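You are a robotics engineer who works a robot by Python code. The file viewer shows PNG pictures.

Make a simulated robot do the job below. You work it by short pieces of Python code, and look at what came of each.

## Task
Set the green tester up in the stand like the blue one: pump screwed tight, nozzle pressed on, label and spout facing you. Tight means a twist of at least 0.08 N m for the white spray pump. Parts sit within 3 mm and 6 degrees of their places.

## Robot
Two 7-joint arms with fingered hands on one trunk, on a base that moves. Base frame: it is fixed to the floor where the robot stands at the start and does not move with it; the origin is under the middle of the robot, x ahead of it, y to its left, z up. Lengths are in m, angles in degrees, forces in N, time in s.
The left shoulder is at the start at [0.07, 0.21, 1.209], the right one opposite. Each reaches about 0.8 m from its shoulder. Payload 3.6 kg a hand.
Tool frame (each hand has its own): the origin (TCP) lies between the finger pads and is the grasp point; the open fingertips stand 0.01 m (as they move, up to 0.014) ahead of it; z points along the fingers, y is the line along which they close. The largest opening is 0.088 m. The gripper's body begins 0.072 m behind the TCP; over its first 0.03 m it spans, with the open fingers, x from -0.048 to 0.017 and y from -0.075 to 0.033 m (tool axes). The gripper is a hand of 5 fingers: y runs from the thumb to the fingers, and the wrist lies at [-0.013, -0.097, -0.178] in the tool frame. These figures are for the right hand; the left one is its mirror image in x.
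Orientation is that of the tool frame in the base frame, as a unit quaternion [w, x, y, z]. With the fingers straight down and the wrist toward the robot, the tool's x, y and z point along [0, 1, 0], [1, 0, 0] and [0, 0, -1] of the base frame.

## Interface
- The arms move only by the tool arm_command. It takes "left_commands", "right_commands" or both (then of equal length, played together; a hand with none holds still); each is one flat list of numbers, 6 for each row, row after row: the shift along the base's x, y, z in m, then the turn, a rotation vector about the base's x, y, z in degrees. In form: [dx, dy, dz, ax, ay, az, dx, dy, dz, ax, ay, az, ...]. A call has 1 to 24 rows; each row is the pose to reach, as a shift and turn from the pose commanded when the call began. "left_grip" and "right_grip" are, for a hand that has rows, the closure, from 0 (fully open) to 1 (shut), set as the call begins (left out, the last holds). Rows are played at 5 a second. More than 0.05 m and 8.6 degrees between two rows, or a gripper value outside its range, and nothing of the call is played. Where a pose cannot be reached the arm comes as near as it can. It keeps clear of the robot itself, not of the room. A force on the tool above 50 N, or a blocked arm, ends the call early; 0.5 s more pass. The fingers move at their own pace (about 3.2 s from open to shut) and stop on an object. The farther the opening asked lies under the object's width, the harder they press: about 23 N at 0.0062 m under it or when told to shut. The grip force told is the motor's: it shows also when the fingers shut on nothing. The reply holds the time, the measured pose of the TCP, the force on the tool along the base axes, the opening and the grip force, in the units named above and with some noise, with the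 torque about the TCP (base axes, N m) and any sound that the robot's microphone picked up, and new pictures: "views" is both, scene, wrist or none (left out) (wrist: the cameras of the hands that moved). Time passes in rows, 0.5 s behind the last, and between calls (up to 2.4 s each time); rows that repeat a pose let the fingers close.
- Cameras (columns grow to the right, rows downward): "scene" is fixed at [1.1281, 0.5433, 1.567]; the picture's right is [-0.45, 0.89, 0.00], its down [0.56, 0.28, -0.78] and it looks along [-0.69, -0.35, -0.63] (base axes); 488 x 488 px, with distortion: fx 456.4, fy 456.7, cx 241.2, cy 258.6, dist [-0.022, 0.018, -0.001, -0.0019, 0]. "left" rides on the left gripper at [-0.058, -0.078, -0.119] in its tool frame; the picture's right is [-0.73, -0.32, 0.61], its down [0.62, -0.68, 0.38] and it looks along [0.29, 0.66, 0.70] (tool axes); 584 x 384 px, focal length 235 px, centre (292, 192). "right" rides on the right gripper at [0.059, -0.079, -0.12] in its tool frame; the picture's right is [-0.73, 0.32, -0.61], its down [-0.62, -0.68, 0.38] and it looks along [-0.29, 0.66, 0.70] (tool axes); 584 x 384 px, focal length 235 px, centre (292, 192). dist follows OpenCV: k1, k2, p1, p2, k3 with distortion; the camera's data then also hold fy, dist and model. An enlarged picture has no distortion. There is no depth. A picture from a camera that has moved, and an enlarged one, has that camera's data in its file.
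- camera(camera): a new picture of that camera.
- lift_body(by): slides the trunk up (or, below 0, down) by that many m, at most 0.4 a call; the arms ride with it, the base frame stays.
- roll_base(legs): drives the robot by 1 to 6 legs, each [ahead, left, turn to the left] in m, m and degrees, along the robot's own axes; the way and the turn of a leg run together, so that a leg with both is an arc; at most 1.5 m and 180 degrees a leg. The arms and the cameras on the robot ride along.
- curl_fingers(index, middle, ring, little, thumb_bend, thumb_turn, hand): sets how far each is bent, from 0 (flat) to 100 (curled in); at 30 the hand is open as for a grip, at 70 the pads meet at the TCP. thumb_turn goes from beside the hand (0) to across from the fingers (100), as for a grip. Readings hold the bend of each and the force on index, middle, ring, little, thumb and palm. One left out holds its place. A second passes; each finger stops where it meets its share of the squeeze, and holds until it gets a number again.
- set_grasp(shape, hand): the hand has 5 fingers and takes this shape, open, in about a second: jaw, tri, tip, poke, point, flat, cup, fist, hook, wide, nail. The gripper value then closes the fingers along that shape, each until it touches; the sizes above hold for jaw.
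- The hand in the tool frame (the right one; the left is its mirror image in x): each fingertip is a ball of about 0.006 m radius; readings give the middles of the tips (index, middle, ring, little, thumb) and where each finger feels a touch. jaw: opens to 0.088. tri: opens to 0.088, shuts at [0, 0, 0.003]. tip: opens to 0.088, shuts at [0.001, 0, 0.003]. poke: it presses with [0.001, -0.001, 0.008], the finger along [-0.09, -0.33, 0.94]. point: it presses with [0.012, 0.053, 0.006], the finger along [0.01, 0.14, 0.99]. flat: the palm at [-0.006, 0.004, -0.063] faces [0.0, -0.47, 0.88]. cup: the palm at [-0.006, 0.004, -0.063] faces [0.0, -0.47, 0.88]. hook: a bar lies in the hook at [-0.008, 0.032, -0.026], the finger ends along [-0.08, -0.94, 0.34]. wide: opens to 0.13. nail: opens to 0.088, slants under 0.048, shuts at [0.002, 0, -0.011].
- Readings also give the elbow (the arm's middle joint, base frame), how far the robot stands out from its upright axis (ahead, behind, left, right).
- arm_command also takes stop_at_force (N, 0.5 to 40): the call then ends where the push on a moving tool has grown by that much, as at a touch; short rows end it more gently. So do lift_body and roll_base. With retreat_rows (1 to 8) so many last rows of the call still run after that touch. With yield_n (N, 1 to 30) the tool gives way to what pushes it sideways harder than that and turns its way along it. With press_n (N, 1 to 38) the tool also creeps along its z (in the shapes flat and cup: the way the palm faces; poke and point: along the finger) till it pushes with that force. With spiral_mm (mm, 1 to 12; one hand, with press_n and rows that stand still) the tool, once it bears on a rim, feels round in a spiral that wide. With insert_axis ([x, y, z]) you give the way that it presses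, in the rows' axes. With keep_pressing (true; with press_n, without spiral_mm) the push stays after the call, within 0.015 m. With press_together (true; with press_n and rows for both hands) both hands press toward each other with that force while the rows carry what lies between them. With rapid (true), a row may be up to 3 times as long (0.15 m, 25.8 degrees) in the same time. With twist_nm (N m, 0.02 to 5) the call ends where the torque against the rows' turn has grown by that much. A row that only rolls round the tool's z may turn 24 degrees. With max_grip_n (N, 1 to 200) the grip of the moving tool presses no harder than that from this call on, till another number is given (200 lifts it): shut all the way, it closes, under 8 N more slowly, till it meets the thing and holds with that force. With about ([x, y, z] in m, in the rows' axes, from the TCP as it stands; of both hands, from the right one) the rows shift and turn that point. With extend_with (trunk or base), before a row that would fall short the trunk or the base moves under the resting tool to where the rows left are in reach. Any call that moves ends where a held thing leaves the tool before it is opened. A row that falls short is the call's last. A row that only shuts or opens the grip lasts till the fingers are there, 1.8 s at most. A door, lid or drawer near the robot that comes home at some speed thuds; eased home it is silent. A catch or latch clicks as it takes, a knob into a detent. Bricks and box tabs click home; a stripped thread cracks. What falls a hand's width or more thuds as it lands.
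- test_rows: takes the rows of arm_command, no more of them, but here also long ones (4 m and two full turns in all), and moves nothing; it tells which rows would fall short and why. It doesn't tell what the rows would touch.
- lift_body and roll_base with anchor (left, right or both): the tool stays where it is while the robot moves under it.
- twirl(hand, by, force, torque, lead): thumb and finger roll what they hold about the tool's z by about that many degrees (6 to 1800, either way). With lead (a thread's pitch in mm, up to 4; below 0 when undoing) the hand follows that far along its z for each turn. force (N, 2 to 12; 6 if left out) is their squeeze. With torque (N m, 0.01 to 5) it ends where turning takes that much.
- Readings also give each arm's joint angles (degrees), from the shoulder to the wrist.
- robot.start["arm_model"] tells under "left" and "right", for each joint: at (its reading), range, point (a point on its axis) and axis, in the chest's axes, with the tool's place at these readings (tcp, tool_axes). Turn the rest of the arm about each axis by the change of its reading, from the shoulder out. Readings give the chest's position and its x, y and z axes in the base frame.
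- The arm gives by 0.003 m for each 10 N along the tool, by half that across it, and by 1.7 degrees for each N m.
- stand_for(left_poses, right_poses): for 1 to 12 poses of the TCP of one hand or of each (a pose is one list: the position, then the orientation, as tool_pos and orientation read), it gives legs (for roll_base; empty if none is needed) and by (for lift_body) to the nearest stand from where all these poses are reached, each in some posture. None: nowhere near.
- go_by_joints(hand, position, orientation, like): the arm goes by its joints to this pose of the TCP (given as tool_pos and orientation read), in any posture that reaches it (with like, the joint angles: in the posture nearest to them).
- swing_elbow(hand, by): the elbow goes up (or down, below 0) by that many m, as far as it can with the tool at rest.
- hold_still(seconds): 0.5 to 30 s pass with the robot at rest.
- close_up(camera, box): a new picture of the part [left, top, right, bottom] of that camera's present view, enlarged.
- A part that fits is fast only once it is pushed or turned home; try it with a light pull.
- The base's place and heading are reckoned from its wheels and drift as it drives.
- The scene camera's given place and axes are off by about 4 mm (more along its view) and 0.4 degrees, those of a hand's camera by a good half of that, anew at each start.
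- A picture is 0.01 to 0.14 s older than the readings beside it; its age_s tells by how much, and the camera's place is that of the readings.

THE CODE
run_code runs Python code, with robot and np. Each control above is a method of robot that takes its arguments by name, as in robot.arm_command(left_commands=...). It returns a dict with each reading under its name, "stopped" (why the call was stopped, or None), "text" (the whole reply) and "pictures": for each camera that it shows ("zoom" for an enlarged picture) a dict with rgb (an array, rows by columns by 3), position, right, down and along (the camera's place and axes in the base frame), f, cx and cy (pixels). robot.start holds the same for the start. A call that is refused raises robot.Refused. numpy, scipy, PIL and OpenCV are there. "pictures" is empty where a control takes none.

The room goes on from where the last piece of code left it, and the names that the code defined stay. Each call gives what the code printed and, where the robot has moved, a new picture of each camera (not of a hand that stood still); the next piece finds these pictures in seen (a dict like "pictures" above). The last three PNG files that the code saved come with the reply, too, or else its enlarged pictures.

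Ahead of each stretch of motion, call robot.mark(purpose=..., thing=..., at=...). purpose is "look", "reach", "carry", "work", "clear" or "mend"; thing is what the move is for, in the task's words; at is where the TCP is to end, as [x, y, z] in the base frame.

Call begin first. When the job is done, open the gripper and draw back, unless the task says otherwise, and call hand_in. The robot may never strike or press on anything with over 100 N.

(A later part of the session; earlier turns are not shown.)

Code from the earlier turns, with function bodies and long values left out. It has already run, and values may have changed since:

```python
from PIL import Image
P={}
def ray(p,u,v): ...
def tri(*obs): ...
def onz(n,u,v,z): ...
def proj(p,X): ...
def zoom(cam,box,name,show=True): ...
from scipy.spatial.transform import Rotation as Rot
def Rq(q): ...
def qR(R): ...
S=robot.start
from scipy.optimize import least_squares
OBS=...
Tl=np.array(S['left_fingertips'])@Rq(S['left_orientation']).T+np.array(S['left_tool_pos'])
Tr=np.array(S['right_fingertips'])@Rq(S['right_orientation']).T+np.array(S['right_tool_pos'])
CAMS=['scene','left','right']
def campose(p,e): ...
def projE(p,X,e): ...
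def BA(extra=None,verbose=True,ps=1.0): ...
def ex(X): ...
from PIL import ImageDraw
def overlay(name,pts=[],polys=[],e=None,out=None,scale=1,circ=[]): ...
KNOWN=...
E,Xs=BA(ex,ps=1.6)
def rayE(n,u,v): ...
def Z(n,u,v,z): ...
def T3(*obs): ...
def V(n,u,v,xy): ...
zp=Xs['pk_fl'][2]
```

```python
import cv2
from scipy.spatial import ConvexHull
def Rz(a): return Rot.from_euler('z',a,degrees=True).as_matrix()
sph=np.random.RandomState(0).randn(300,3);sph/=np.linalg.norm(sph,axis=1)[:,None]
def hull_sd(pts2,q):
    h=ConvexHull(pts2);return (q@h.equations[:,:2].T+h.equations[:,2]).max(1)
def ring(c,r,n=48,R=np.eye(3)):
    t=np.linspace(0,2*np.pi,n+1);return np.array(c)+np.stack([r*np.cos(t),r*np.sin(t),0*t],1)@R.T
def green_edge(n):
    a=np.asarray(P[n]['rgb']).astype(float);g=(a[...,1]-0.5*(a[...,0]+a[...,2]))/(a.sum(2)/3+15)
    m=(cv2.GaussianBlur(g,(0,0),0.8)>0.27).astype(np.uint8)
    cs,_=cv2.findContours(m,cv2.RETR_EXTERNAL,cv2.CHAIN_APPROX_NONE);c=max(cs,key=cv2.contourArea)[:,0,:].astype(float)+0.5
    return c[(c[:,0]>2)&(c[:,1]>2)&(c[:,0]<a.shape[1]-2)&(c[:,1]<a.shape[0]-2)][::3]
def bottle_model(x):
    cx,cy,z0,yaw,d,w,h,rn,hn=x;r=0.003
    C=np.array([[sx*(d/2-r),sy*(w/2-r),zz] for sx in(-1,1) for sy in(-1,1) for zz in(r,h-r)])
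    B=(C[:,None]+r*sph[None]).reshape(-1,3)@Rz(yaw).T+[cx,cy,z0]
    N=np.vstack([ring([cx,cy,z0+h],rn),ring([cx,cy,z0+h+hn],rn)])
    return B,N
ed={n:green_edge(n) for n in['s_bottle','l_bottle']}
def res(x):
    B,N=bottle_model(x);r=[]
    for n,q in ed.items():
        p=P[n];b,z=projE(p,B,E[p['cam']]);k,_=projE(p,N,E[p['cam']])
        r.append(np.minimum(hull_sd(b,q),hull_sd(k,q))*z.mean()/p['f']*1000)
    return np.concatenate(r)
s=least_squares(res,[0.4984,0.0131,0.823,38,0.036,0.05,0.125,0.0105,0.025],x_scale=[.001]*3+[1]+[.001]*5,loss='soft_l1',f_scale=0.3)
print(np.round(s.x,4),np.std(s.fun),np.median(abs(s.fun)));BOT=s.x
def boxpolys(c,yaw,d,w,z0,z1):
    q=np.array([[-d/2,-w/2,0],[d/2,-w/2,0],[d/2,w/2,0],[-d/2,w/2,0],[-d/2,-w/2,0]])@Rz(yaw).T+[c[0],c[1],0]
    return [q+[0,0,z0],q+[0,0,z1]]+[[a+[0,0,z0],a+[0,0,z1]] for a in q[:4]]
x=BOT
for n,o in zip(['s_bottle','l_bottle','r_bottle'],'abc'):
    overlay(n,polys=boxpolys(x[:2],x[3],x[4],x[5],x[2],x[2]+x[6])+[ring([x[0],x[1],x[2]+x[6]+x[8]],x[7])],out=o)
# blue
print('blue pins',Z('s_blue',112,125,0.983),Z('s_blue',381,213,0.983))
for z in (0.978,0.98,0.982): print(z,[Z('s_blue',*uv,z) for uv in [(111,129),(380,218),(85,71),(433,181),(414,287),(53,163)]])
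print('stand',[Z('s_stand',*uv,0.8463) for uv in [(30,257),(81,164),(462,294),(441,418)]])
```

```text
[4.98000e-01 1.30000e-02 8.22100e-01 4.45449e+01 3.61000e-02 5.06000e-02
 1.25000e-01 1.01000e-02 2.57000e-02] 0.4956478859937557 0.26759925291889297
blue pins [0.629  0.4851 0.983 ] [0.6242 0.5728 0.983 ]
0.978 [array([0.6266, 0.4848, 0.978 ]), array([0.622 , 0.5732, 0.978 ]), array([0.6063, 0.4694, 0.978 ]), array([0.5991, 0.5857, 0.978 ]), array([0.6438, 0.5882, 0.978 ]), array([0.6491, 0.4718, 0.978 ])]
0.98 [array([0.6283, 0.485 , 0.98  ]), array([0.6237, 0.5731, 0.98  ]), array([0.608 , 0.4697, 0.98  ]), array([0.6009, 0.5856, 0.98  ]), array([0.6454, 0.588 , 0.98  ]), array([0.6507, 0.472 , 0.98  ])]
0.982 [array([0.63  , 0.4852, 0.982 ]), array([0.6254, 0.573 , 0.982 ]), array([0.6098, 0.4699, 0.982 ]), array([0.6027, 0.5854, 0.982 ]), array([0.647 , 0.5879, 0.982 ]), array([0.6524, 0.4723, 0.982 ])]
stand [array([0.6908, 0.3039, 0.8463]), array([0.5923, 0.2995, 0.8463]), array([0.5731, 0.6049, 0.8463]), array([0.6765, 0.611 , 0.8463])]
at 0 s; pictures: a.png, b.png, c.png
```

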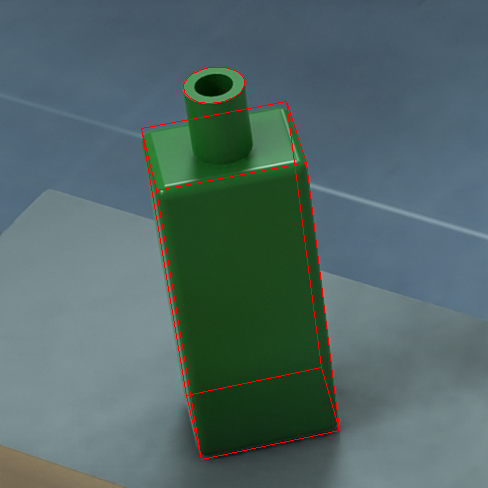

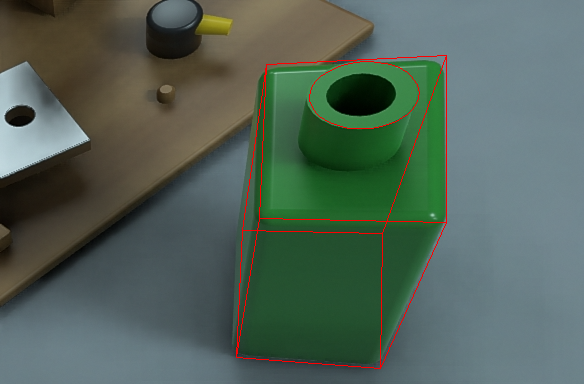

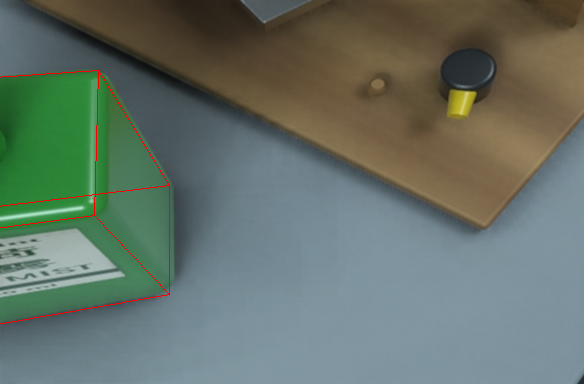

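```python
R0=np.array([[0,1,0],[1,0,0],[0,0,-1.]]).T
def RT(yaw): return Rz(yaw)@R0
AM=S['arm_model']
def FK(h,q):
    m=AM[h];R=np.eye(3);t=np.zeros(3);pts=[]
    for i in range(7):
        a=np.array(m['axis'][i]);a=a/np.linalg.norm(a);p=np.array(m['point'][i]);pts.append(R@p+t)
        Ri=Rot.from_rotvec(a*np.radians(q[i]-m['at'][i])).as_matrix()
        t=R@(p-Ri@p)+t;R=R@Ri
    c=np.array(S['chest position'])
    return R@np.array(m['tcp'])+t+c,R@np.array(m['tool_axes']).T,np.array(pts)+c
def IK(h,p,R,q0=None,dz=0):
    m=AM[h];lo,hi=np.array(m['range']).T;q0=np.clip(np.array(q0 if q0 is not None else m['at']),lo+.1,hi-.1)
    def f(q):
        a,B,_=FK(h,q);return np.concatenate([(a+[0,0,dz]-p)*1000,np.degrees(Rot.from_matrix(B@R.T).as_rotvec())*3,0.002*(q-q0)])
    s=least_squares(f,q0,bounds=(lo,hi));return np.round(s.x),round(float(np.linalg.norm(s.fun[:6])),1),np.round(FK(h,s.x)[2][3]+[0,0,dz],2)
for nm,p,ys in [('bottle',[0.4985,0.013,0.93],[44.5,20,0,-20]),('pocket',[0.635,0.379,0.953],[3,-20,-41]),('pocket hi',[0.635,0.379,1.0],[3]),('plate',[0.613,0.073,0.85],[-14]),('pump',[0.654,-0.029,0.965],[0,-20,-40,-60]),('pump hi',[0.654,-0.029,1.11],[0,-20,-40,-60]),('pump over',[0.635,0.379,1.14],[20,0,-20,-40]),('pump on',[0.635,0.379,1.0],[40,20,0,-20,-40,-60]),('noz',[0.6,-0.032,0.845],[-30,-50,-70,-90]),('noz on',[0.635,0.379,1.03],[-50,-60,-70,-87,60,90])]:
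    for y in ys: print(nm,y,*IK('left',np.array(p),RT(y)))
def row(p0,Ra,p1,Rb): return list(np.array(p1)-p0)+list(np.degrees(Rot.from_matrix(Rb@Ra.T).as_rotvec()))
p0=np.array(S['left_tool_pos']);Ra=Rq(S['left_orientation'])
rows=row(p0,Ra,[0.4985,0.013,1.03],RT(44.5))+row(p0,Ra,[0.4985,0.013,0.93],RT(44.5))+row(p0,Ra,[0.55,0.379,1.0],RT(3))+row(p0,Ra,[0.635,0.379,1.0],RT(3))+row(p0,Ra,[0.635,0.379,0.95],RT(3))
print(robot.test_rows(left_commands=[float(v) for v in rows])['text'])
```

```text
bottle 44.5 [-66. 147.  52. 122.  62. -58. 138.] 115.1 [0.32 0.36 1.3 ]
bottle 20 [-66. 147.  49. 122.  51. -51. 123.] 94.5 [0.32 0.36 1.3 ]
bottle 0 [-66. 147.  47. 122.  44. -44. 111.] 77.6 [0.32 0.36 1.3 ]
bottle -20 [-66. 147.  45. 120.  40. -34.  97.] 63.0 [0.32 0.36 1.3 ]
pocket 3 [-66. 135.  31.  77.  96. -22.  36.] 0.0 [0.29 0.42 1.28]
pocket -20 [-66. 138.  22.  68. 164. -23. -44.] 0.6 [0.3  0.41 1.28]
pocket -41 [-66. 147.   6.  61.  26.  38.  89.] 10.6 [0.32 0.37 1.29]
pocket hi 3 [-60. 133.  32.  78.  99. -28.  32.] 0.0 [0.27 0.42 1.3 ]
plate -14 [-66. 147.  33. 105.  29. -20. 107.] 118.2 [0.32 0.36 1.3 ]
pump 0 [-66. 147.  51. 104.  50. -30.  98.] 143.2 [0.32 0.36 1.3 ]
pump -20 [-66. 147.  50. 103.  50. -22.  83.] 133.9 [0.32 0.36 1.3 ]
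pump -40 [-66. 147.  49. 101.  59. -14.  59.] 130.1 [0.32 0.36 1.3 ]
pump -60 [-66. 147.  48.  99.  97.  -9.   6.] 132.6 [0.32 0.36 1.3 ]
pump hi 0 [-66. 147.  68.  99.  67. -44.  80.] 105.5 [0.32 0.35 1.31]
pump hi -20 [-66. 147.  67.  97.  73. -35.  59.] 93.7 [0.32 0.35 1.31]
pump hi -40 [-66. 147.  66.  94.  88. -28.  30.] 88.9 [0.32 0.35 1.31]
pump hi -60 [-66. 147.  65.  91. 112. -25.  -7.] 92.2 [0.32 0.35 1.31]
pump over 20 [-44. 138.  31.  77. 102. -48.  46.] 0.0 [0.25 0.4  1.37]
pump over 0 [-48. 132.  39.  74. 111. -47.  16.] 0.0 [0.25 0.42 1.34]
pump over -20 [-56. 129.  50.  65. 124. -53. -17.] 0.0 [0.26 0.43 1.31]
pump over -40 [-64. 132.  60.  51. 135. -65. -46.] 0.0 [0.28 0.42 1.29]
pump on 40 [-58. 144.  26.  80.  84. -44.  87.] 0.0 [0.3  0.38 1.32]
pump on 20 [-58. 138.  27.  81.  86. -33.  64.] 0.0 [0.29 0.4  1.32]
pump on 0 [-61. 132.  34.  78. 102. -28.  25.] 0.0 [0.27 0.43 1.29]
pump on -20 [-66. 130.  40.  70. 131. -32. -22.] 0.0 [0.27 0.43 1.28]
pump on -40 [-66. 136.  31.  60. 164. -42. -63.] 5.2 [0.29 0.41 1.28]
pump on -60 [-66. 136.  32.  58. 164. -50. -80.] 26.7 [0.29 0.41 1.28]
noz -30 [-66. 147.  34. 109. 164.  13. -41.] 174.8 [0.32 0.36 1.3 ]
noz -50 [-66. 147.  36. 108. 164.   8. -55.] 170.9 [0.32 0.36 1.3 ]
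noz -70 [-66. 147.  37. 106. 116.   0. -22.] 173.2 [0.32 0.36 1.3 ]
noz -90 [-66. 147.  38. 106. 164.  -6. -86.] 180.3 [0.32 0.36 1.3 ]
noz on -50 [-66. 136.  34.  54. 164. -53. -71.] 7.7 [0.29 0.41 1.28]
noz on -60 [-66. 137.  35.  53. 164. -57. -79.] 18.6 [0.29 0.41 1.28]
noz on -70 [-66. 137.  35.  52. 164. -61. -88.] 28.8 [0.3  0.4  1.28]
noz on -87 [ -66.  140.   34.   50.  164.  -69. -102.] 44.4 [0.3  0.4  1.29]
noz on 60 [-60. 147.  32.  74.  88. -62.  98.] 0.0 [0.31 0.36 1.32]
noz on 90 [-66. 147.  42.  67.  88. -80. 118.] 19.2 [0.32 0.36 1.3 ]
left hand would fall short: row 1, 2, 3 (row 1: joint 2, 6 at its end (1 is at the shoulder); short by 0.142 m and 21.0 degrees; another posture of the arm reaches the last pose; with extend_with the robot looks for a place from which the rows are in reach)
left fingertips at the last pose, as now bent (base frame): [[0.684, 0.377, 0.949], [0.685, 0.391, 0.948], [0.684, 0.405, 0.951], [0.681, 0.418, 0.967], [0.585, 0.377, 0.949]]
at 0 s; pictures: scene
```

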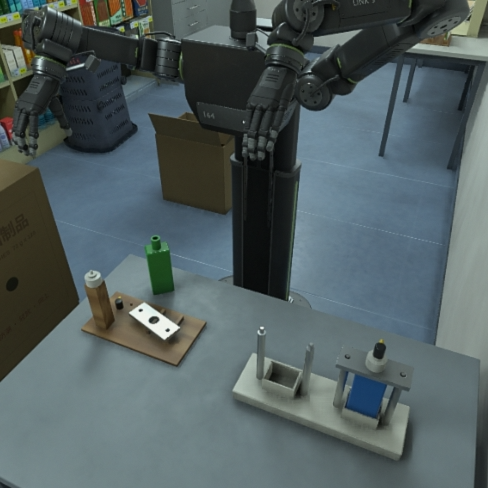

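```python
def IKm(h,p,R,q0,dz=0,sh=(0,0)):
    m=AM[h];lo,hi=np.array(m['range']).T;q0=np.clip(np.array(q0,float),lo+.1,hi-.1);mid=(lo+hi)/2;hw=(hi-lo)/2
    off=np.array([sh[0],sh[1],dz])
    def f(q):
        a,B,_=FK(h,q);return np.concatenate([(a+off-p)*1000,np.degrees(Rot.from_matrix(B@R.T).as_rotvec())*3,1.0*((q-mid)/hw)**3])
    s=least_squares(f,q0,bounds=(lo,hi),max_nfev=150);return np.round(s.x),round(float(np.linalg.norm(s.fun[:6])),1),np.round(FK(h,s.x)[2][3]+off,2)
TS=[('bottle',[0.4985,0.013,0.93],[44.5,20,0]),('bottle hi',[0.4985,0.013,1.01],[44.5]),('pocket',[0.635,0.379,0.953],[3,-41]),('pocket hi',[0.635,0.379,1.0],[3]),('plate',[0.613,0.073,0.85],[-14]),('pump',[0.654,-0.029,0.965],[0,-20,-40]),('pump hi',[0.654,-0.029,1.11],[0,-20,-40]),('pump over',[0.635,0.379,1.14],[20,0,-20]),('pump on',[0.635,0.379,1.0],[60,40,0,-40]),('noz',[0.6,-0.032,0.845],[30,-30,-50,-70]),('noz on',[0.635,0.379,1.03],[-50,-70,-87,60,90])]
for dz in (0,-0.1):
  print('dz',dz)
  for nm,p,ys in TS:
    for y in ys: print(nm,y,*IKm('left',np.array(p),RT(y),[90,30,-90,80,70,-40,50],dz))
```

```text
dz 0
bottle 44.5 [ 112.   -5. -134.   96.   84.  -72.  142.] 0.0 [0.36 0.16 1.3 ]
bottle 20 [ 108.    6. -129.  105.   64.  -69.  128.] 0.0 [0.37 0.22 1.29]
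bottle 0 [ 101.   17. -122.  110.   50.  -66.  109.] 0.0 [0.37 0.28 1.25]
bottle hi 44.5 [ 125.   -4. -133.   99.   96.  -71.  135.] 0.0 [0.33 0.17 1.37]
pocket 3 [ 75.  57. -82.  77.  66. -50.  29.] 0.0 [0.25 0.45 1.16]
pocket -41 [ 74.  51. -75.  53. 108. -59. -48.] 0.0 [0.28 0.43 1.16]
pocket hi 3 [ 84.  59. -87.  78.  71. -54.  28.] 0.0 [0.25 0.46 1.19]
plate -14 [ 67.  27. -88.  80.  41. -52.  53.] 0.0 [0.33 0.32 1.1 ]
pump 0 [  90.    5. -104.   63.   61.  -61.   70.] 0.0 [0.38 0.21 1.2 ]
pump -20 [ 85.  10. -94.  64.  63. -54.  44.] 0.0 [0.38 0.23 1.18]
pump -40 [ 81.  11. -87.  60.  75. -50.  11.] 0.0 [0.37 0.24 1.16]
pump hi 0 [ 110.    4. -110.   62.   84.  -64.   63.] 0.0 [0.36 0.2  1.31]
pump hi -20 [ 105.    9. -101.   64.   85.  -59.   39.] 0.0 [0.37 0.23 1.28]
pump hi -40 [100.  11. -94.  59.  94. -57.  10.] 0.0 [0.37 0.24 1.26]
pump over 20 [ 116.   53. -110.   77.   79.  -67.   46.] 0.0 [0.26 0.44 1.29]
pump over 0 [ 110.   56. -101.   74.   88.  -63.   19.] 0.0 [0.26 0.45 1.27]
pump over -20 [107.  55. -97.  65. 102. -64. -11.] 0.0 [0.26 0.45 1.26]
pump on 60 [ 106.   41. -125.   73.   70.  -72.   98.] 0.0 [0.31 0.39 1.26]
pump on 40 [  99.   51. -111.   80.   61.  -66.   79.] 0.0 [0.28 0.43 1.23]
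pump on 0 [ 83.  59. -86.  78.  73. -53.  24.] 0.0 [0.25 0.46 1.19]
pump on -40 [ 82.  53. -81.  56. 109. -60. -44.] 0.0 [0.28 0.44 1.18]
noz 30 [  81.   -6. -116.   57.   57.  -72.  109.] 0.0 [0.37 0.15 1.15]
noz -30 [ 65.  14. -86.  71.  46. -49.  38.] 0.0 [0.35 0.25 1.08]
noz -50 [ 63.  14. -81.  65.  65. -45.   1.] 0.0 [0.35 0.25 1.08]
noz -70 [ 65.  10. -79.  53.  88. -49. -37.] 0.0 [0.35 0.24 1.08]
noz on -50 [ 89.  49. -88.  48. 119. -69. -57.] 0.0 [0.29 0.42 1.21]
noz on -70 [  98.   35. -131.   23.  164.  -81.  -92.] 4.4 [0.34 0.37 1.23]
noz on -87 [ 101.   36. -135.   30.  164.  -81. -105.] 25.7 [0.33 0.37 1.24]
noz on 60 [ 111.   41. -128.   74.   74.  -73.   96.] 0.0 [0.31 0.39 1.28]
noz on 90 [ 111.   25. -143.   55.   97.  -81.  112.] 0.0 [0.34 0.32 1.29]
dz -0.1
bottle 44.5 [ 128.   -4. -133.   99.   98.  -71.  133.] 0.0 [0.32 0.17 1.28]
bottle 20 [ 125.    7. -128.  108.   80.  -66.  120.] 0.0 [0.33 0.22 1.27]
bottle 0 [ 118.   18. -121.  113.   67.  -63.  103.] 0.0 [0.34 0.28 1.24]
bottle hi 44.5 [ 139.   -3. -131.   97.  109.  -73.  123.] 0.0 [0.29 0.17 1.33]
pocket 3 [ 95.  59. -93.  79.  76. -58.  27.] 0.0 [0.25 0.46 1.12]
pocket -41 [ 91.  53. -88.  56. 113. -65. -43.] 0.0 [0.28 0.44 1.12]
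pocket hi 3 [103.  58. -98.  77.  81. -61.  25.] 0.0 [0.25 0.45 1.15]
plate -14 [ 86.  30. -99.  88.  55. -55.  57.] 0.0 [0.35 0.34 1.08]
pump 0 [ 104.    5. -109.   64.   77.  -63.   67.] 0.0 [0.37 0.21 1.18]
pump -20 [  99.   10. -100.   66.   78.  -57.   42.] 0.0 [0.37 0.24 1.15]
pump -40 [ 95.  12. -92.  61.  88. -55.  11.] 0.0 [0.38 0.24 1.13]
pump hi 0 [ 119.   -1. -111.   51.   97.  -69.   51.] 0.0 [0.34 0.18 1.25]
pump hi -20 [ 115.    5. -102.   52.   99.  -65.   29.] 0.0 [0.35 0.21 1.24]
pump hi -40 [111.   6. -96.  47. 107. -65.   2.] 0.0 [0.36 0.21 1.22]
pump over 20 [ 129.   46. -117.   66.   91.  -72.   37.] 0.0 [0.26 0.41 1.24]
pump over 0 [ 124.   48. -110.   62.   99.  -70.   12.] 0.0 [0.26 0.42 1.23]
pump over -20 [ 121.   47. -106.   52.  112.  -73.  -16.] 0.0 [0.27 0.41 1.22]
pump on 60 [ 121.   38. -133.   72.   82.  -75.   90.] 0.0 [0.3  0.38 1.22]
pump on 40 [ 116.   48. -120.   78.   74.  -71.   72.] 0.0 [0.28 0.42 1.2 ]
pump on 0 [103.  58. -97.  76.  83. -60.  21.] 0.0 [0.25 0.45 1.15]
pump on -40 [ 99.  52. -93.  55. 116. -68. -41.] 0.0 [0.28 0.43 1.14]
noz 30 [ 100.   -5. -124.   68.   75.  -71.  110.] 0.0 [0.37 0.16 1.15]
noz -30 [ 82.  17. -95.  80.  59. -52.  44.] 0.0 [0.37 0.27 1.07]
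noz -50 [ 78.  18. -88.  75.  74. -49.   9.] 0.0 [0.37 0.28 1.05]
noz -70 [ 78.  16. -85.  65.  94. -52. -27.] 0.0 [0.37 0.26 1.05]
noz on -50 [104.  46. -98.  42. 125. -77. -56.] 0.0 [0.3  0.41 1.16]
noz on -70 [ 113.   37. -138.   32.  164.  -81.  -85.] 14.6 [0.31 0.38 1.19]
noz on -87 [ 116.   38. -141.   38.  164.  -81.  -98.] 37.6 [0.31 0.38 1.2 ]
noz on 60 [ 124.   37. -134.   70.   86.  -77.   87.] 0.0 [0.29 0.38 1.24]
noz on 90 [ 124.   26. -147.   60.  101.  -81.  107.] 17.6 [0.32 0.33 1.25]
at 0 s; pictures: none, as the robot has not moved
```

```python
LAST={}
def show(r,keys=('t','left_tool_pos','left_force','left_wrist_torque','left_gripper_width','left_gripper_force','left_bend','left_finger forces','left_fingertips','left_joint angles','chest position')):
    LAST.update({k:v for k,v in r.items() if k!='pictures'})
    print('\n'.join(l for l in r['text'].split('\n') if not l.startswith(('right_','stands','chest axes','trunk'))))
    R=Rq(r['left_orientation']);print('ypr',np.round(Rot.from_matrix(R@R0.T).as_euler('zyx',degrees=True),2),'stopped',r['stopped'])
robot.mark(purpose='reach',thing='green tester bottle',at=[0.4985,0.013,0.932])
r=robot.set_grasp(shape='tri',hand='left');show(r)
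try:
    r=robot.go_by_joints(hand='left',position=[0.4985,0.03,1.05],orientation=qR(RT(38)),like=[127,0,-132,102,95,-70,128]);show(r)
except robot.Refused as e: print('REF',e)
```

```text
t: 0.9
left_tool_pos: [0.4589, 0.2425, 1.2312]
left_orientation: [0.0, 0.706, 0.708, 0.0]
left_force: [-0.7, -0.1, 0.0]
left_wrist_torque: [0.06, 0.0, 0.05]
left_gripper_width: 0.0862
left_gripper_force: 0.0
left_shape: tri
left_bend: [31.0, 30.0, 92.0, 92.0, 30.0, 97.0]
left_finger forces: [0.0, 0.0, 0.1, 0.0, 0.1, 0.0]
left_fingertips: [[-0.007, 0.0489, 0.0016], [0.0075, 0.0499, 0.003], [0.0208, -0.0062, -0.0425], [0.0314, -0.0068, -0.0471], [-0.0001, -0.0502, 0.0015]]
left_joint angles: [-10.3, 129.4, 33.4, 118.4, 104.8, -60.6, 50.9]
left_elbow: [0.1306, 0.4344, 1.4079]
robot x, y, heading: [0.002, -0.0003, -0.1]
chest position: [0.0035, -0.0004, 1.209]
ypr [ 0.16  0.   -0.  ] stopped None
t: 5.5
left_tool_pos: [0.4983, 0.0292, 1.0498]
left_orientation: [0.0, 0.437, 0.899, 0.0]
left_force: [-0.7, -0.6, 0.2]
left_wrist_torque: [-0.01, 0.01, 0.0]
left_gripper_width: 0.0862
left_gripper_force: 0.0
left_shape: tri
left_bend: [31.0, 30.0, 95.0, 96.0, 30.0, 97.0]
left_finger forces: [0.1, 0.0, 0.0, 0.0, 0.0, 0.0]
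left_fingertips: [[-0.007, 0.0489, 0.0016], [0.0075, 0.0499, 0.003], [0.0213, -0.0062, -0.046], [0.0303, -0.0069, -0.0521], [-0.0001, -0.0502, 0.0015]]
left_joint angles: [129.0, 3.8, -128.8, 104.7, 91.9, -72.7, 129.1]
left_elbow: [0.3198, 0.207, 1.3904]
robot x, y, heading: [0.002, -0.0003, -0.1]
chest position: [0.0048, -0.0003, 1.2095]
ypr [38.15  0.   -0.  ] stopped None
at 5 s; pictures: scene, left
```

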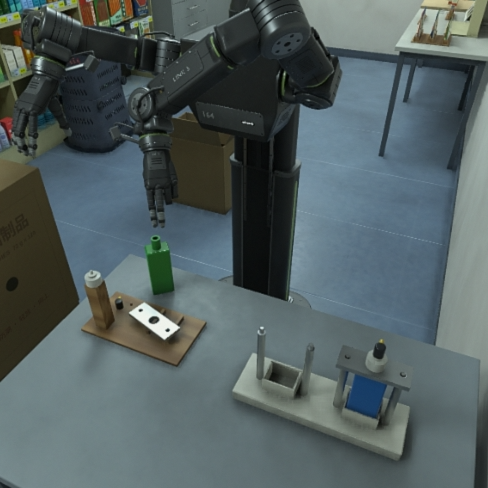

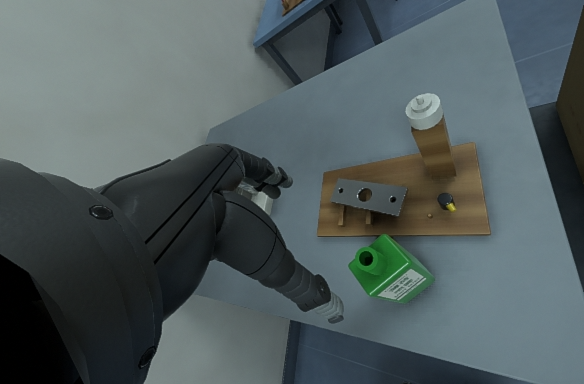

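```python
zoom('left',[335,230,450,306],'l2_bottle',False)
zoom('left',[320,165,425,234],'l2_plate',False)
zoom('left',[385,85,476,145],'l2_pump',False)
zoom('left',[405,170,496,238],'l2_noz',False)
x=BOT
overlay('l2_bottle',polys=boxpolys(x[:2],x[3],x[4],x[5],x[2],x[2]+x[6])+[ring([x[0],x[1],x[2]+x[6]+x[8]],x[7])],out='a')
overlay('l2_plate',out='b')
overlay('l2_pump',out='c')
for n,pn in [('bot_top','l2_bottle'),('pump_top','l2_pump')]+[(k,'l2_plate') for k in ['ph1','ph2','phc','pc1','pc2','pc3','pc4']]+[('noz_top','l2_noz'),('peg','l2_noz')]:
    print(n,np.round(projE(P[pn],Xs[n],E['left'])[0],1))
```

```text
bot_top [144.4 143.1]
pump_top [207.2  72.4]
ph1 [397.7 190.3]
ph2 [109.5 140.9]
phc [241.6 164.1]
pc1 [428.5 280.1]
pc2 [477.5 122.1]
pc3 [96.5 72.4]
pc4 [ 48.5 199.5]
noz_top [249.8 158.5]
peg [167.4 254.8]
at 5 s; pictures: a.png, b.png, c.png
```

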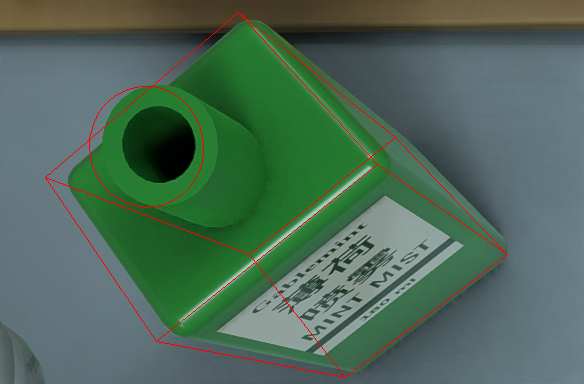

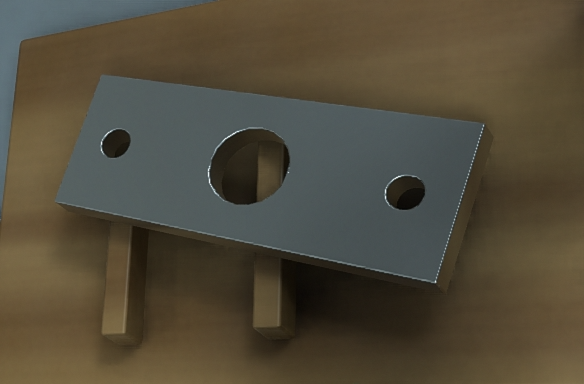

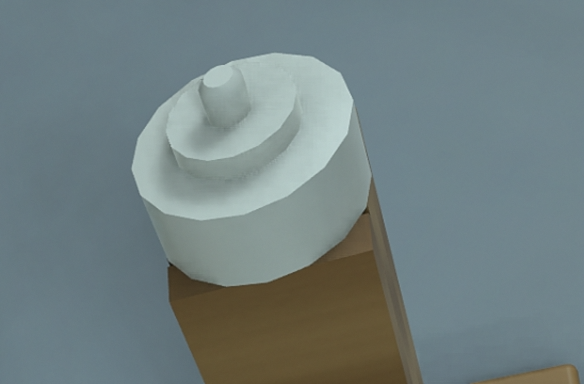

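```python
overlay('l2_noz',out='a')
zoom('scene',[118,165,198,245],'s2_lh',False)
def tips(r,h='left'): return np.array(r[h+'_fingertips'])@Rq(r[h+'_orientation']).T+np.array(r[h+'_tool_pos'])
T2=tips(LAST)
overlay('s2_lh',circ=[(X,0.006,'yellow') for X in T2[[0,1,4]]],out='b')
zoom('right',[0,0,584,384],'r2_all',False);overlay('r2_all',circ=[(X,0.006,'yellow') for X in T2[[0,1,4]]],out='c')
```

```text
at 5 s; pictures: a.png, b.png, c.png
```

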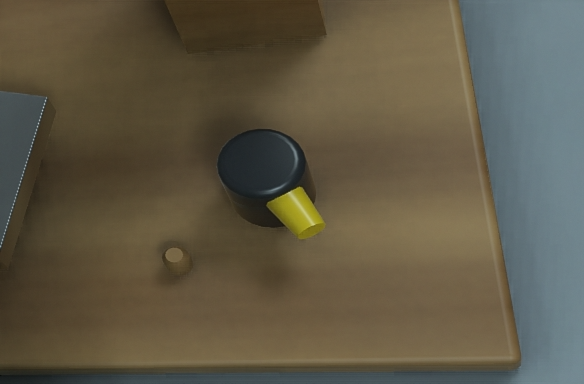

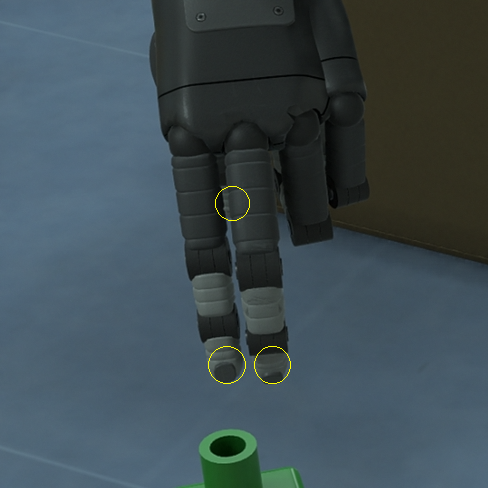

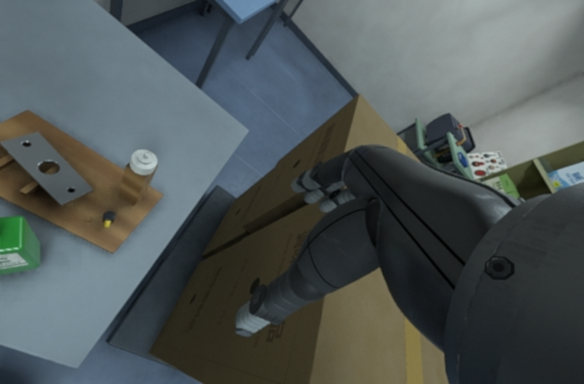

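```python
for n,o in {'bot_top':('l2_bottle',159.5,144.5),'pump_top':('l2_pump',218,76),'ph1':('l2_plate',405,192.5),'ph2':('l2_plate',116,143),'phc':('l2_plate',249.5,166),'pc1':('l2_plate',436,282.5),'pc2':('l2_plate',484,124),'pc3':('l2_plate',102,74.5),'pc4':('l2_plate',55,202),'noz_top':('l2_noz',261,161),'peg':('l2_noz',174.5,255.5)}.items(): OBS[n].append(o)
KNOWN+=[('s2_lh',224,363,T2[0],0.0012),('s2_lh',271,363,T2[1],0.0012)]
def grp(n): return n.split('_')[0]
from scipy.sparse import lil_matrix
def BA(extra=None,verbose=True,ps=1.6):
    names=list(OBS)
    G=sorted({grp(o[0]) for n in names for o in OBS[n] if P[o[0]]['cam']!='scene'})
    k0=18+6*len(G)
    x0=np.concatenate([np.zeros(k0)]+[tri(*OBS[n])[0] for n in names])
    def res(x,det=False):
        E={c:x[6*i:6*i+6] for i,c in enumerate(CAMS)};Xs={n:x[k0+3*i:k0+3+3*i] for i,n in enumerate(names)}
        DE={g:x[18+6*i:24+6*i] for i,g in enumerate(G)}
        r=[];D={};cache={}
        r+=list(E['scene']/np.array([.003,.003,.005,.005,.005,.005])/ps)
        for c in CAMS[1:]: r+=list(E[c]/np.array([.002,.002,.004,.004,.004,.004])/ps)
        for g in G: r+=list(DE[g]/np.array([.0005]*3+[.0015]*3))
        for n in names:
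            for pn,u,v in OBS[n]:
                p=P[pn]
                if pn not in cache: cache[pn]=campose(p,E[p['cam']]+DE.get(grp(pn),0))
                o,R=cache[pn];d=(Xs[n]-o)@R;e=np.array([d[0]-(u-p['cx'])*d[2]/p['f'],d[1]-(v-p['cy'])*d[2]/p['f']]);r+=list(e/0.0003);D[n,pn]=np.round(e*1000,1)
        for pn,u,v,X,s in KNOWN:
            p=P[pn];uv,z=projE(p,X,E[p['cam']]);e=(uv-[u,v])*z/p['f'];r+=list(e/s);D['k',pn,u]=np.round(e*1000,1)
        if extra: r+=extra(Xs)
        return (E,Xs,D,DE) if det else np.array(r)
    s=least_squares(res,x0,x_scale=0.001)
    E,Xs,D,DE=res(s.x,True)
    for n in P:
        if grp(n) in DE: P[n]['de']=DE[grp(n)]
    if verbose:
        print('cost',s.cost)
        for c in CAMS: print(c,np.round(E[c][:3]*1000,1),np.round(np.degrees(E[c][3:]),2))
        for c in G: print(c,np.round(DE[c][:3]*1000,1),np.round(np.degrees(DE[c][3:]),2))
        for n in names: print(n,np.round(Xs[n],4),[list(map(float,D[n,o[0]])) for o in OBS[n]])
        print([list(map(float,v)) for k,v in D.items() if k[0]=='k'])
    return E,Xs
E,Xs=BA(ex)
print([ (n,P[n]['position'],P[n]['along']) for n in P if grp(n)=='l2'])
ed={n:green_edge(n) for n in['s_bottle','l_bottle','l2_bottle']}
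def EE(n): return E[P[n]['cam']]+P[n].get('de',0)
x=BOT.copy();x[:2]=Xs['bot_top'][:2];x[2]=Xs['bot_top'][2]-0.149;x[4]=0.037;x[5]=0.052;x[6]=0.1235;x[8]=0.0255;x[3]=44
for n,o in zip(['s_bottle','l_bottle','l2_bottle'],'abc'):
    overlay(n,polys=boxpolys(x[:2],x[3],x[4],x[5],x[2],x[2]+x[6])+[ring([x[0],x[1],x[2]+x[6]+x[8]],x[7])],out=o,e=EE(n))
```

```text
cost 18.6436458399054
scene [ 2.  -3.8 -3.3] [-0.39 -0.13 -0.19]
left [  0.1   0.2 -10.2] [0.14 0.43 0.06]
right [ 1.6 -2.2  2.1] [-0.12 -0.1  -0.17]
l [ 0.1  0.  -0.1] [-0.02  0.03 -0.02]
l2 [-0.4  0.   0. ] [ 0.03 -0.03  0.03]
r [ 0.   0.1 -0. ] [-0.01 -0.01 -0.01]
bot_top [0.4981 0.0124 0.9711] [[-0.1, 0.2], [0.1, -0.1], [-0.2, 0.1]]
pump_top [ 0.6537 -0.03    0.9803] [[0.1, -0.0], [0.0, 0.1], [0.1, -0.1], [0.0, -0.0]]
noz_top [ 0.6004 -0.0329  0.849 ] [[-0.1, -0.1], [-0.2, -0.0], [0.1, 0.5], [-0.3, -0.0]]
peg [ 0.583  -0.0138  0.8344] [[-0.0, 0.1], [0.0, -0.1], [-0.1, -0.3], [0.2, 0.2]]
ph1 [0.6024 0.03   0.8492] [[0.1, 0.1], [0.0, 0.2], [0.2, 0.1], [0.0, -0.1]]
ph2 [0.6233 0.1153 0.8492] [[-0.1, 0.1], [-0.0, 0.2], [0.0, 0.1], [-0.0, -0.0]]
phc [0.6127 0.0726 0.849 ] [[0.0, 0.1], [-0.1, 0.2], [0.2, 0.3], [-0.2, 0.0]]
pc1 [0.5781 0.0216 0.8489] [[-0.1, -0.1], [0.1, 0.0], [-0.2, -0.3], [0.1, -0.1]]
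pc2 [0.6201 0.0115 0.849 ] [[0.1, 0.0], [0.1, -0.1], [-0.1, -0.2], [0.2, -0.0]]
pc3 [0.6477 0.1235 0.8488] [[-0.0, -0.2], [-0.2, -0.2], [-0.2, -0.0], [0.2, -0.0]]
pc4 [0.6051 0.1339 0.849 ] [[0.1, -0.0], [0.1, -0.1], [-0.0, -0.1]]
post1 [0.6375 0.3354 0.9821] [[-0.1, 0.0], [-0.0, 0.1]]
pk_nr [0.6157 0.3484 0.8745] [[0.1, -0.2], [-0.1, -0.2]]
pk_nl [0.6102 0.4091 0.8745] [[-0.1, 0.1], [-0.0, 0.1]]
pk_fl [0.6565 0.4116 0.8746] [[0.1, 0.1], [0.1, -0.0]]
blue_top [0.6271 0.53   1.0264] [[-0.0, 0.0], [-0.0, 0.0]]
[[0.6, -0.6], [-0.2, -1.1], [0.1, -0.8], [-0.2, 0.2], [1.1, -0.1], [1.1, -0.9], [-0.3, -0.4], [1.4, -1.1], [0.4, 0.5], [0.1, 0.5], [-0.6, -0.4], [0.7, 0.3], [0.6, -0.6], [1.0, -0.2], [0.5, -0.1]]
[('l2_bottle', array([ 0.4729, -0.0646,  1.1685]), array([ 0.3384,  0.6352, -0.6943])), ('l2_plate', array([ 0.4729, -0.0646,  1.1685]), array([ 0.3384,  0.6352, -0.6943])), ('l2_pump', array([ 0.4729, -0.0646,  1.1685]), array([ 0.3384,  0.6352, -0.6943])), ('l2_noz', array([ 0.4729, -0.0646,  1.1685]), array([ 0.3384,  0.6352, -0.6943]))]
at 5 s; pictures: a.png, b.png, c.png
```

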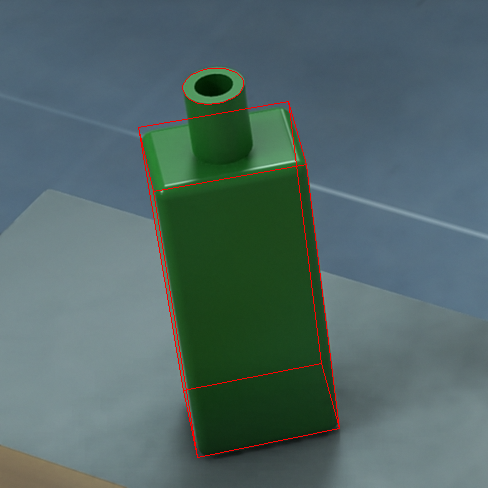

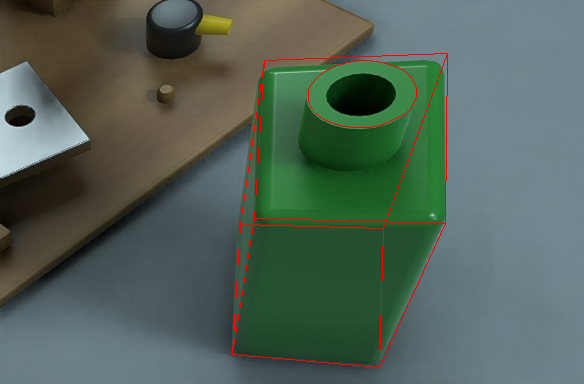

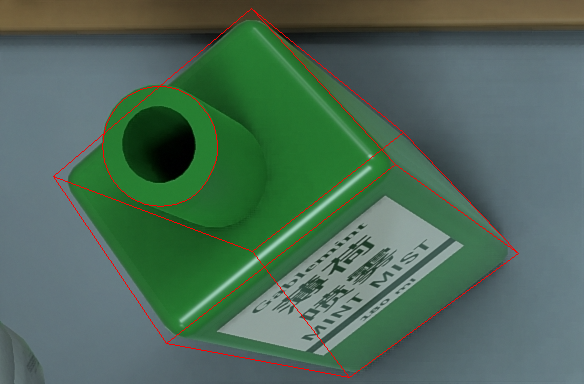

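```python
from scipy.interpolate import PchipInterpolator
CMD={'p':np.array([0.4985,0.03,1.05]),'R':RT(38)}
def path_rows(way,n,hold=0,ease=True):
    # way: list of (pos,R); smooth path through them
    p0,Ra=CMD['p'],CMD['R']
    W=np.array([[0]*6]+[row(p0,Ra,p,R) for p,R in way],float)
    d=np.maximum(np.linalg.norm(np.diff(W[:,:3],axis=0),axis=1)/0.05,np.linalg.norm(np.diff(W[:,3:],axis=0),axis=1)/8.6)+1e-6
    s=np.concatenate([[0],np.cumsum(d)])/d.sum()
    t=np.arange(1,n+1)/n
    u=0.35*t+0.65*(3*t**2-2*t**3) if ease else t
    rows=PchipInterpolator(s,W)(u)
    return np.vstack([rows]+[rows[-1:]]*hold)
def go(way,n,hold=0,ease=True,quiet=False,test=False,**kw):
    rows=path_rows(way,n,hold,ease);flat=[float(v) for v in rows.ravel()]
    if test: print(robot.test_rows(left_commands=flat)['text']);return
    r=robot.arm_command(left_commands=flat,**kw)
    if r['stopped'] or any(k in kw for k in('press_n','yield_n')):
        CMD['p']=np.array(r['left_tool_pos']);CMD['R']=Rq(r['left_orientation'])
    else: CMD['p']=np.array(way[-1][0],float);CMD['R']=way[-1][1]
    if quiet: LAST.update({k:v for k,v in r.items() if k!='pictures'});print(r['t'],r['left_tool_pos'],r['left_force'],r['left_gripper_width'],r['stopped'])
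    else: show(r)
    return r
def stay(n,**kw): return go([(CMD['p'],CMD['R'])],n,**kw)
pb=np.array([0.4981,0.0124,0.9365])
robot.mark(purpose='reach',thing='green tester bottle',at=list(map(float,pb)))
r=go([(pb+[0,0,0.05],RT(44.5)),(pb,RT(44.5))],7,left_grip=0.25)
if not r['stopped']:
    r=stay(2,left_grip=1.0,max_grip_n=18)
```

```text
t: 7.3
left_tool_pos: [0.4984, 0.0115, 0.9353]
left_orientation: [-0.001, 0.388, 0.922, 0.001]
left_force: [1.1, -0.4, -0.2]
left_wrist_torque: [0.03, -0.02, -0.02]
left_gripper_width: 0.0653
left_gripper_force: 0.2
left_shape: tri
left_bend: [40.0, 40.0, 95.0, 96.0, 41.0, 99.0]
left_finger forces: [0.1, 0.0, 0.0, 0.1, 0.1, 0.0]
left_fingertips: [[-0.0061, 0.0391, 0.0036], [0.0065, 0.0386, 0.0026], [0.0213, -0.0062, -0.046], [0.0302, -0.0074, -0.0515], [0.0008, -0.0401, 0.0019]]
left_joint angles: [109.1, -1.0, -128.9, 96.9, 80.2, -77.6, 141.7]
left_elbow: [0.3661, 0.1804, 1.2939]
left joints allow a turn about the tool's z of: [100.0, -50.0]
robot x, y, heading: [0.002, -0.0003, -0.1]
chest position: [0.0051, -0.0003, 1.209]
ypr [44.35  0.06  0.15] stopped None
t: 9.9
left_tool_pos: [0.4984, 0.0114, 0.9354]
left_orientation: [0.0, 0.388, 0.922, 0.0]
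left_force: [-0.3, 1.2, -0.2]
left_mean force: [0.0, 0.16, 0.23]
left_wrist_torque: [-0.01, 0.0, 0.06]
left_gripper_width: 0.0302
left_gripper_force: 17.7
left_shape: tri
left_bend: [56.0, 56.0, 99.0, 100.0, 55.0, 100.0]
left_finger forces: [9.6, 7.9, 0.1, 0.1, 17.4, 0.1]
left_fingertips: [[-0.0082, 0.0212, 0.0041], [0.006, 0.0213, 0.003], [0.021, -0.0065, -0.0516], [0.03, -0.0073, -0.0573], [0.0006, -0.0233, 0.0016]]
left_touch: [[-0.0082, 0.018, 0.0038], [0.0066, 0.0182, 0.0022], -, -, [0.0, -0.0192, 0.0018]]
left_joint angles: [109.1, -1.0, -128.8, 96.9, 80.1, -77.6, 141.7]
left_elbow: [0.3653, 0.1837, 1.294]
left joints allow a turn about the tool's z of: [100.0, -50.0]
robot x, y, heading: [0.002, -0.0003, -0.1]
chest position: [0.005, -0.0004, 1.209]
ypr [44.35  0.   -0.  ] stopped None
at 10 s; pictures: scene, left
```

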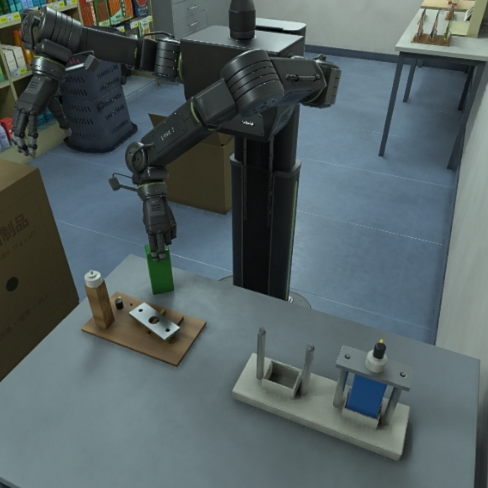

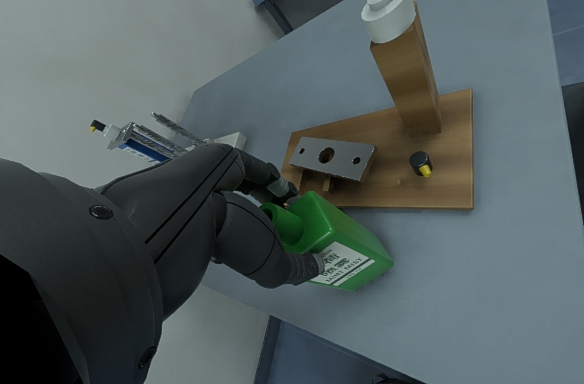

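```python
zoom('left',[270,180,420,300],'l3_bottle',False)
zoom('left',[275,125,390,200],'l3_plate',False)
zoom('left',[378,135,469,195],'l3_noz',False)
zoom('left',[340,0,440,66],'l3_pump',False)
zoom('left',[80,95,200,175],'l3_stand',False)
zoom('scene',[120,218,201,299],'s3_bottle',False)
G3=dict(LAST)
post1=Xs['post1'];post2=Z('s_pocket',409,130.5,post1[2]);print(post1,post2)
PC=(post1+post2)/2;YS=np.degrees(np.arctan2(post1[0]-post2[0],post2[1]-post1[1]));print(PC,YS)
robot.mark(purpose='carry',thing='green tester bottle',at=[float(PC[0]),float(PC[1]),0.958])
way=[(pb+[0.002,0.008,0.04],RT(44)),([0.52,0.2,1.02],RT(22)),([0.56,0.365,1.02],RT(4)),([0.595,PC[1],1.013],RT(3.2)),([PC[0],PC[1],1.0],RT(3.2))]
go(way,21,test=True)
r=go(way,21,hold=2)
```

```text
[0.63750479 0.33544154 0.98209424] [0.6322 0.4235 0.9821]
[0.6348524  0.37947077 0.98209712] 3.447429093723085
every row is in reach
left fingertips at the last pose, as now bent (base frame): [[0.656, 0.373, 0.996], [0.656, 0.388, 0.997], [0.628, 0.4, 1.051], [0.626, 0.409, 1.057], [0.612, 0.378, 0.998]]
t: 15.2
left_tool_pos: [0.6347, 0.3811, 1.0002]
left_orientation: [0.0, 0.685, 0.728, 0.0]
left_force: [-0.1, 0.1, -1.7]
left_mean force: [0.37, 0.3, -1.93]
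left_wrist_torque: [0.0, -0.01, 0.01]
left_gripper_width: 0.0292
left_gripper_force: 17.7
left_shape: tri
left_bend: [56.0, 56.0, 100.0, 100.0, 55.0, 100.0]
left_finger forces: [9.1, 7.7, 0.1, 0.1, 17.0, 0.1]
left_fingertips: [[-0.0072, 0.0214, 0.0029], [0.006, 0.0213, 0.003], [0.0203, -0.0034, -0.0547], [0.0307, -0.0048, -0.0587], [-0.0011, -0.0227, 0.0023]]
left_touch: [[-0.0071, 0.0179, 0.0027], [0.0076, 0.0179, 0.0035], -, -, [-0.0016, -0.0205, 0.002]]
left_joint angles: [107.5, 56.2, -122.6, 79.6, 82.7, -41.2, 33.7]
left_elbow: [0.2578, 0.4513, 1.2503]
left joints allow a turn about the tool's z of: [70.0, -90.0]
robot x, y, heading: [0.002, -0.0003, -0.1]
chest position: [0.0041, 0.0009, 1.2087]
ypr [ 3.49  0.   -0.  ] stopped None
at 15 s; pictures: scene, left, 042_zoom.png, 043_zoom.png, 044_zoom.png
```

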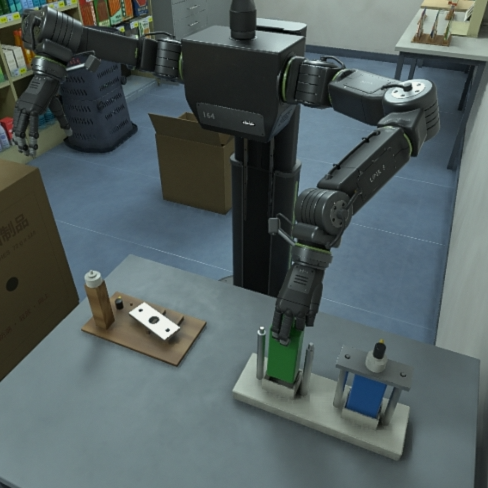

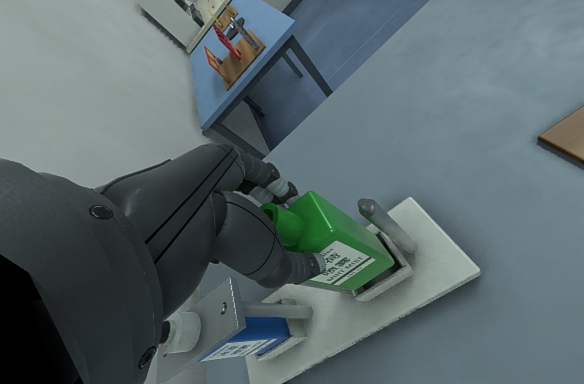

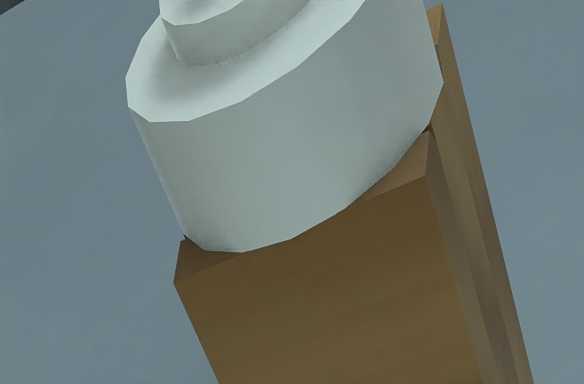

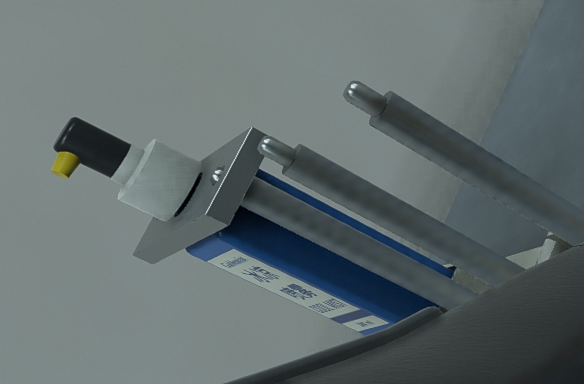

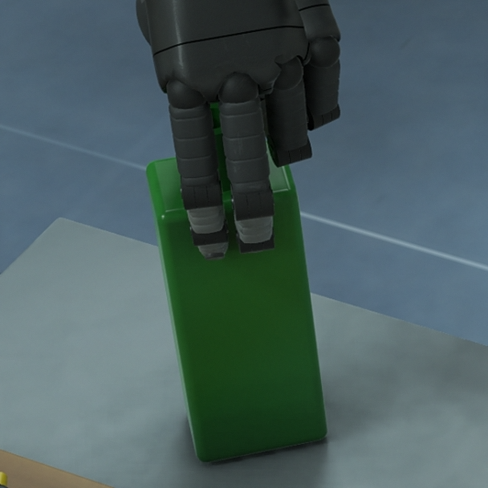

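```python
zoom('left',[290,185,450,310],'l4_b')
zoom('scene',[243,322,324,403],'s4_b')
zoom('left',[335,235,435,305],'l4_c')
G4=dict(LAST)
```

```text
at 15 s; pictures: l4_b.png, s4_b.png, l4_c.png
```

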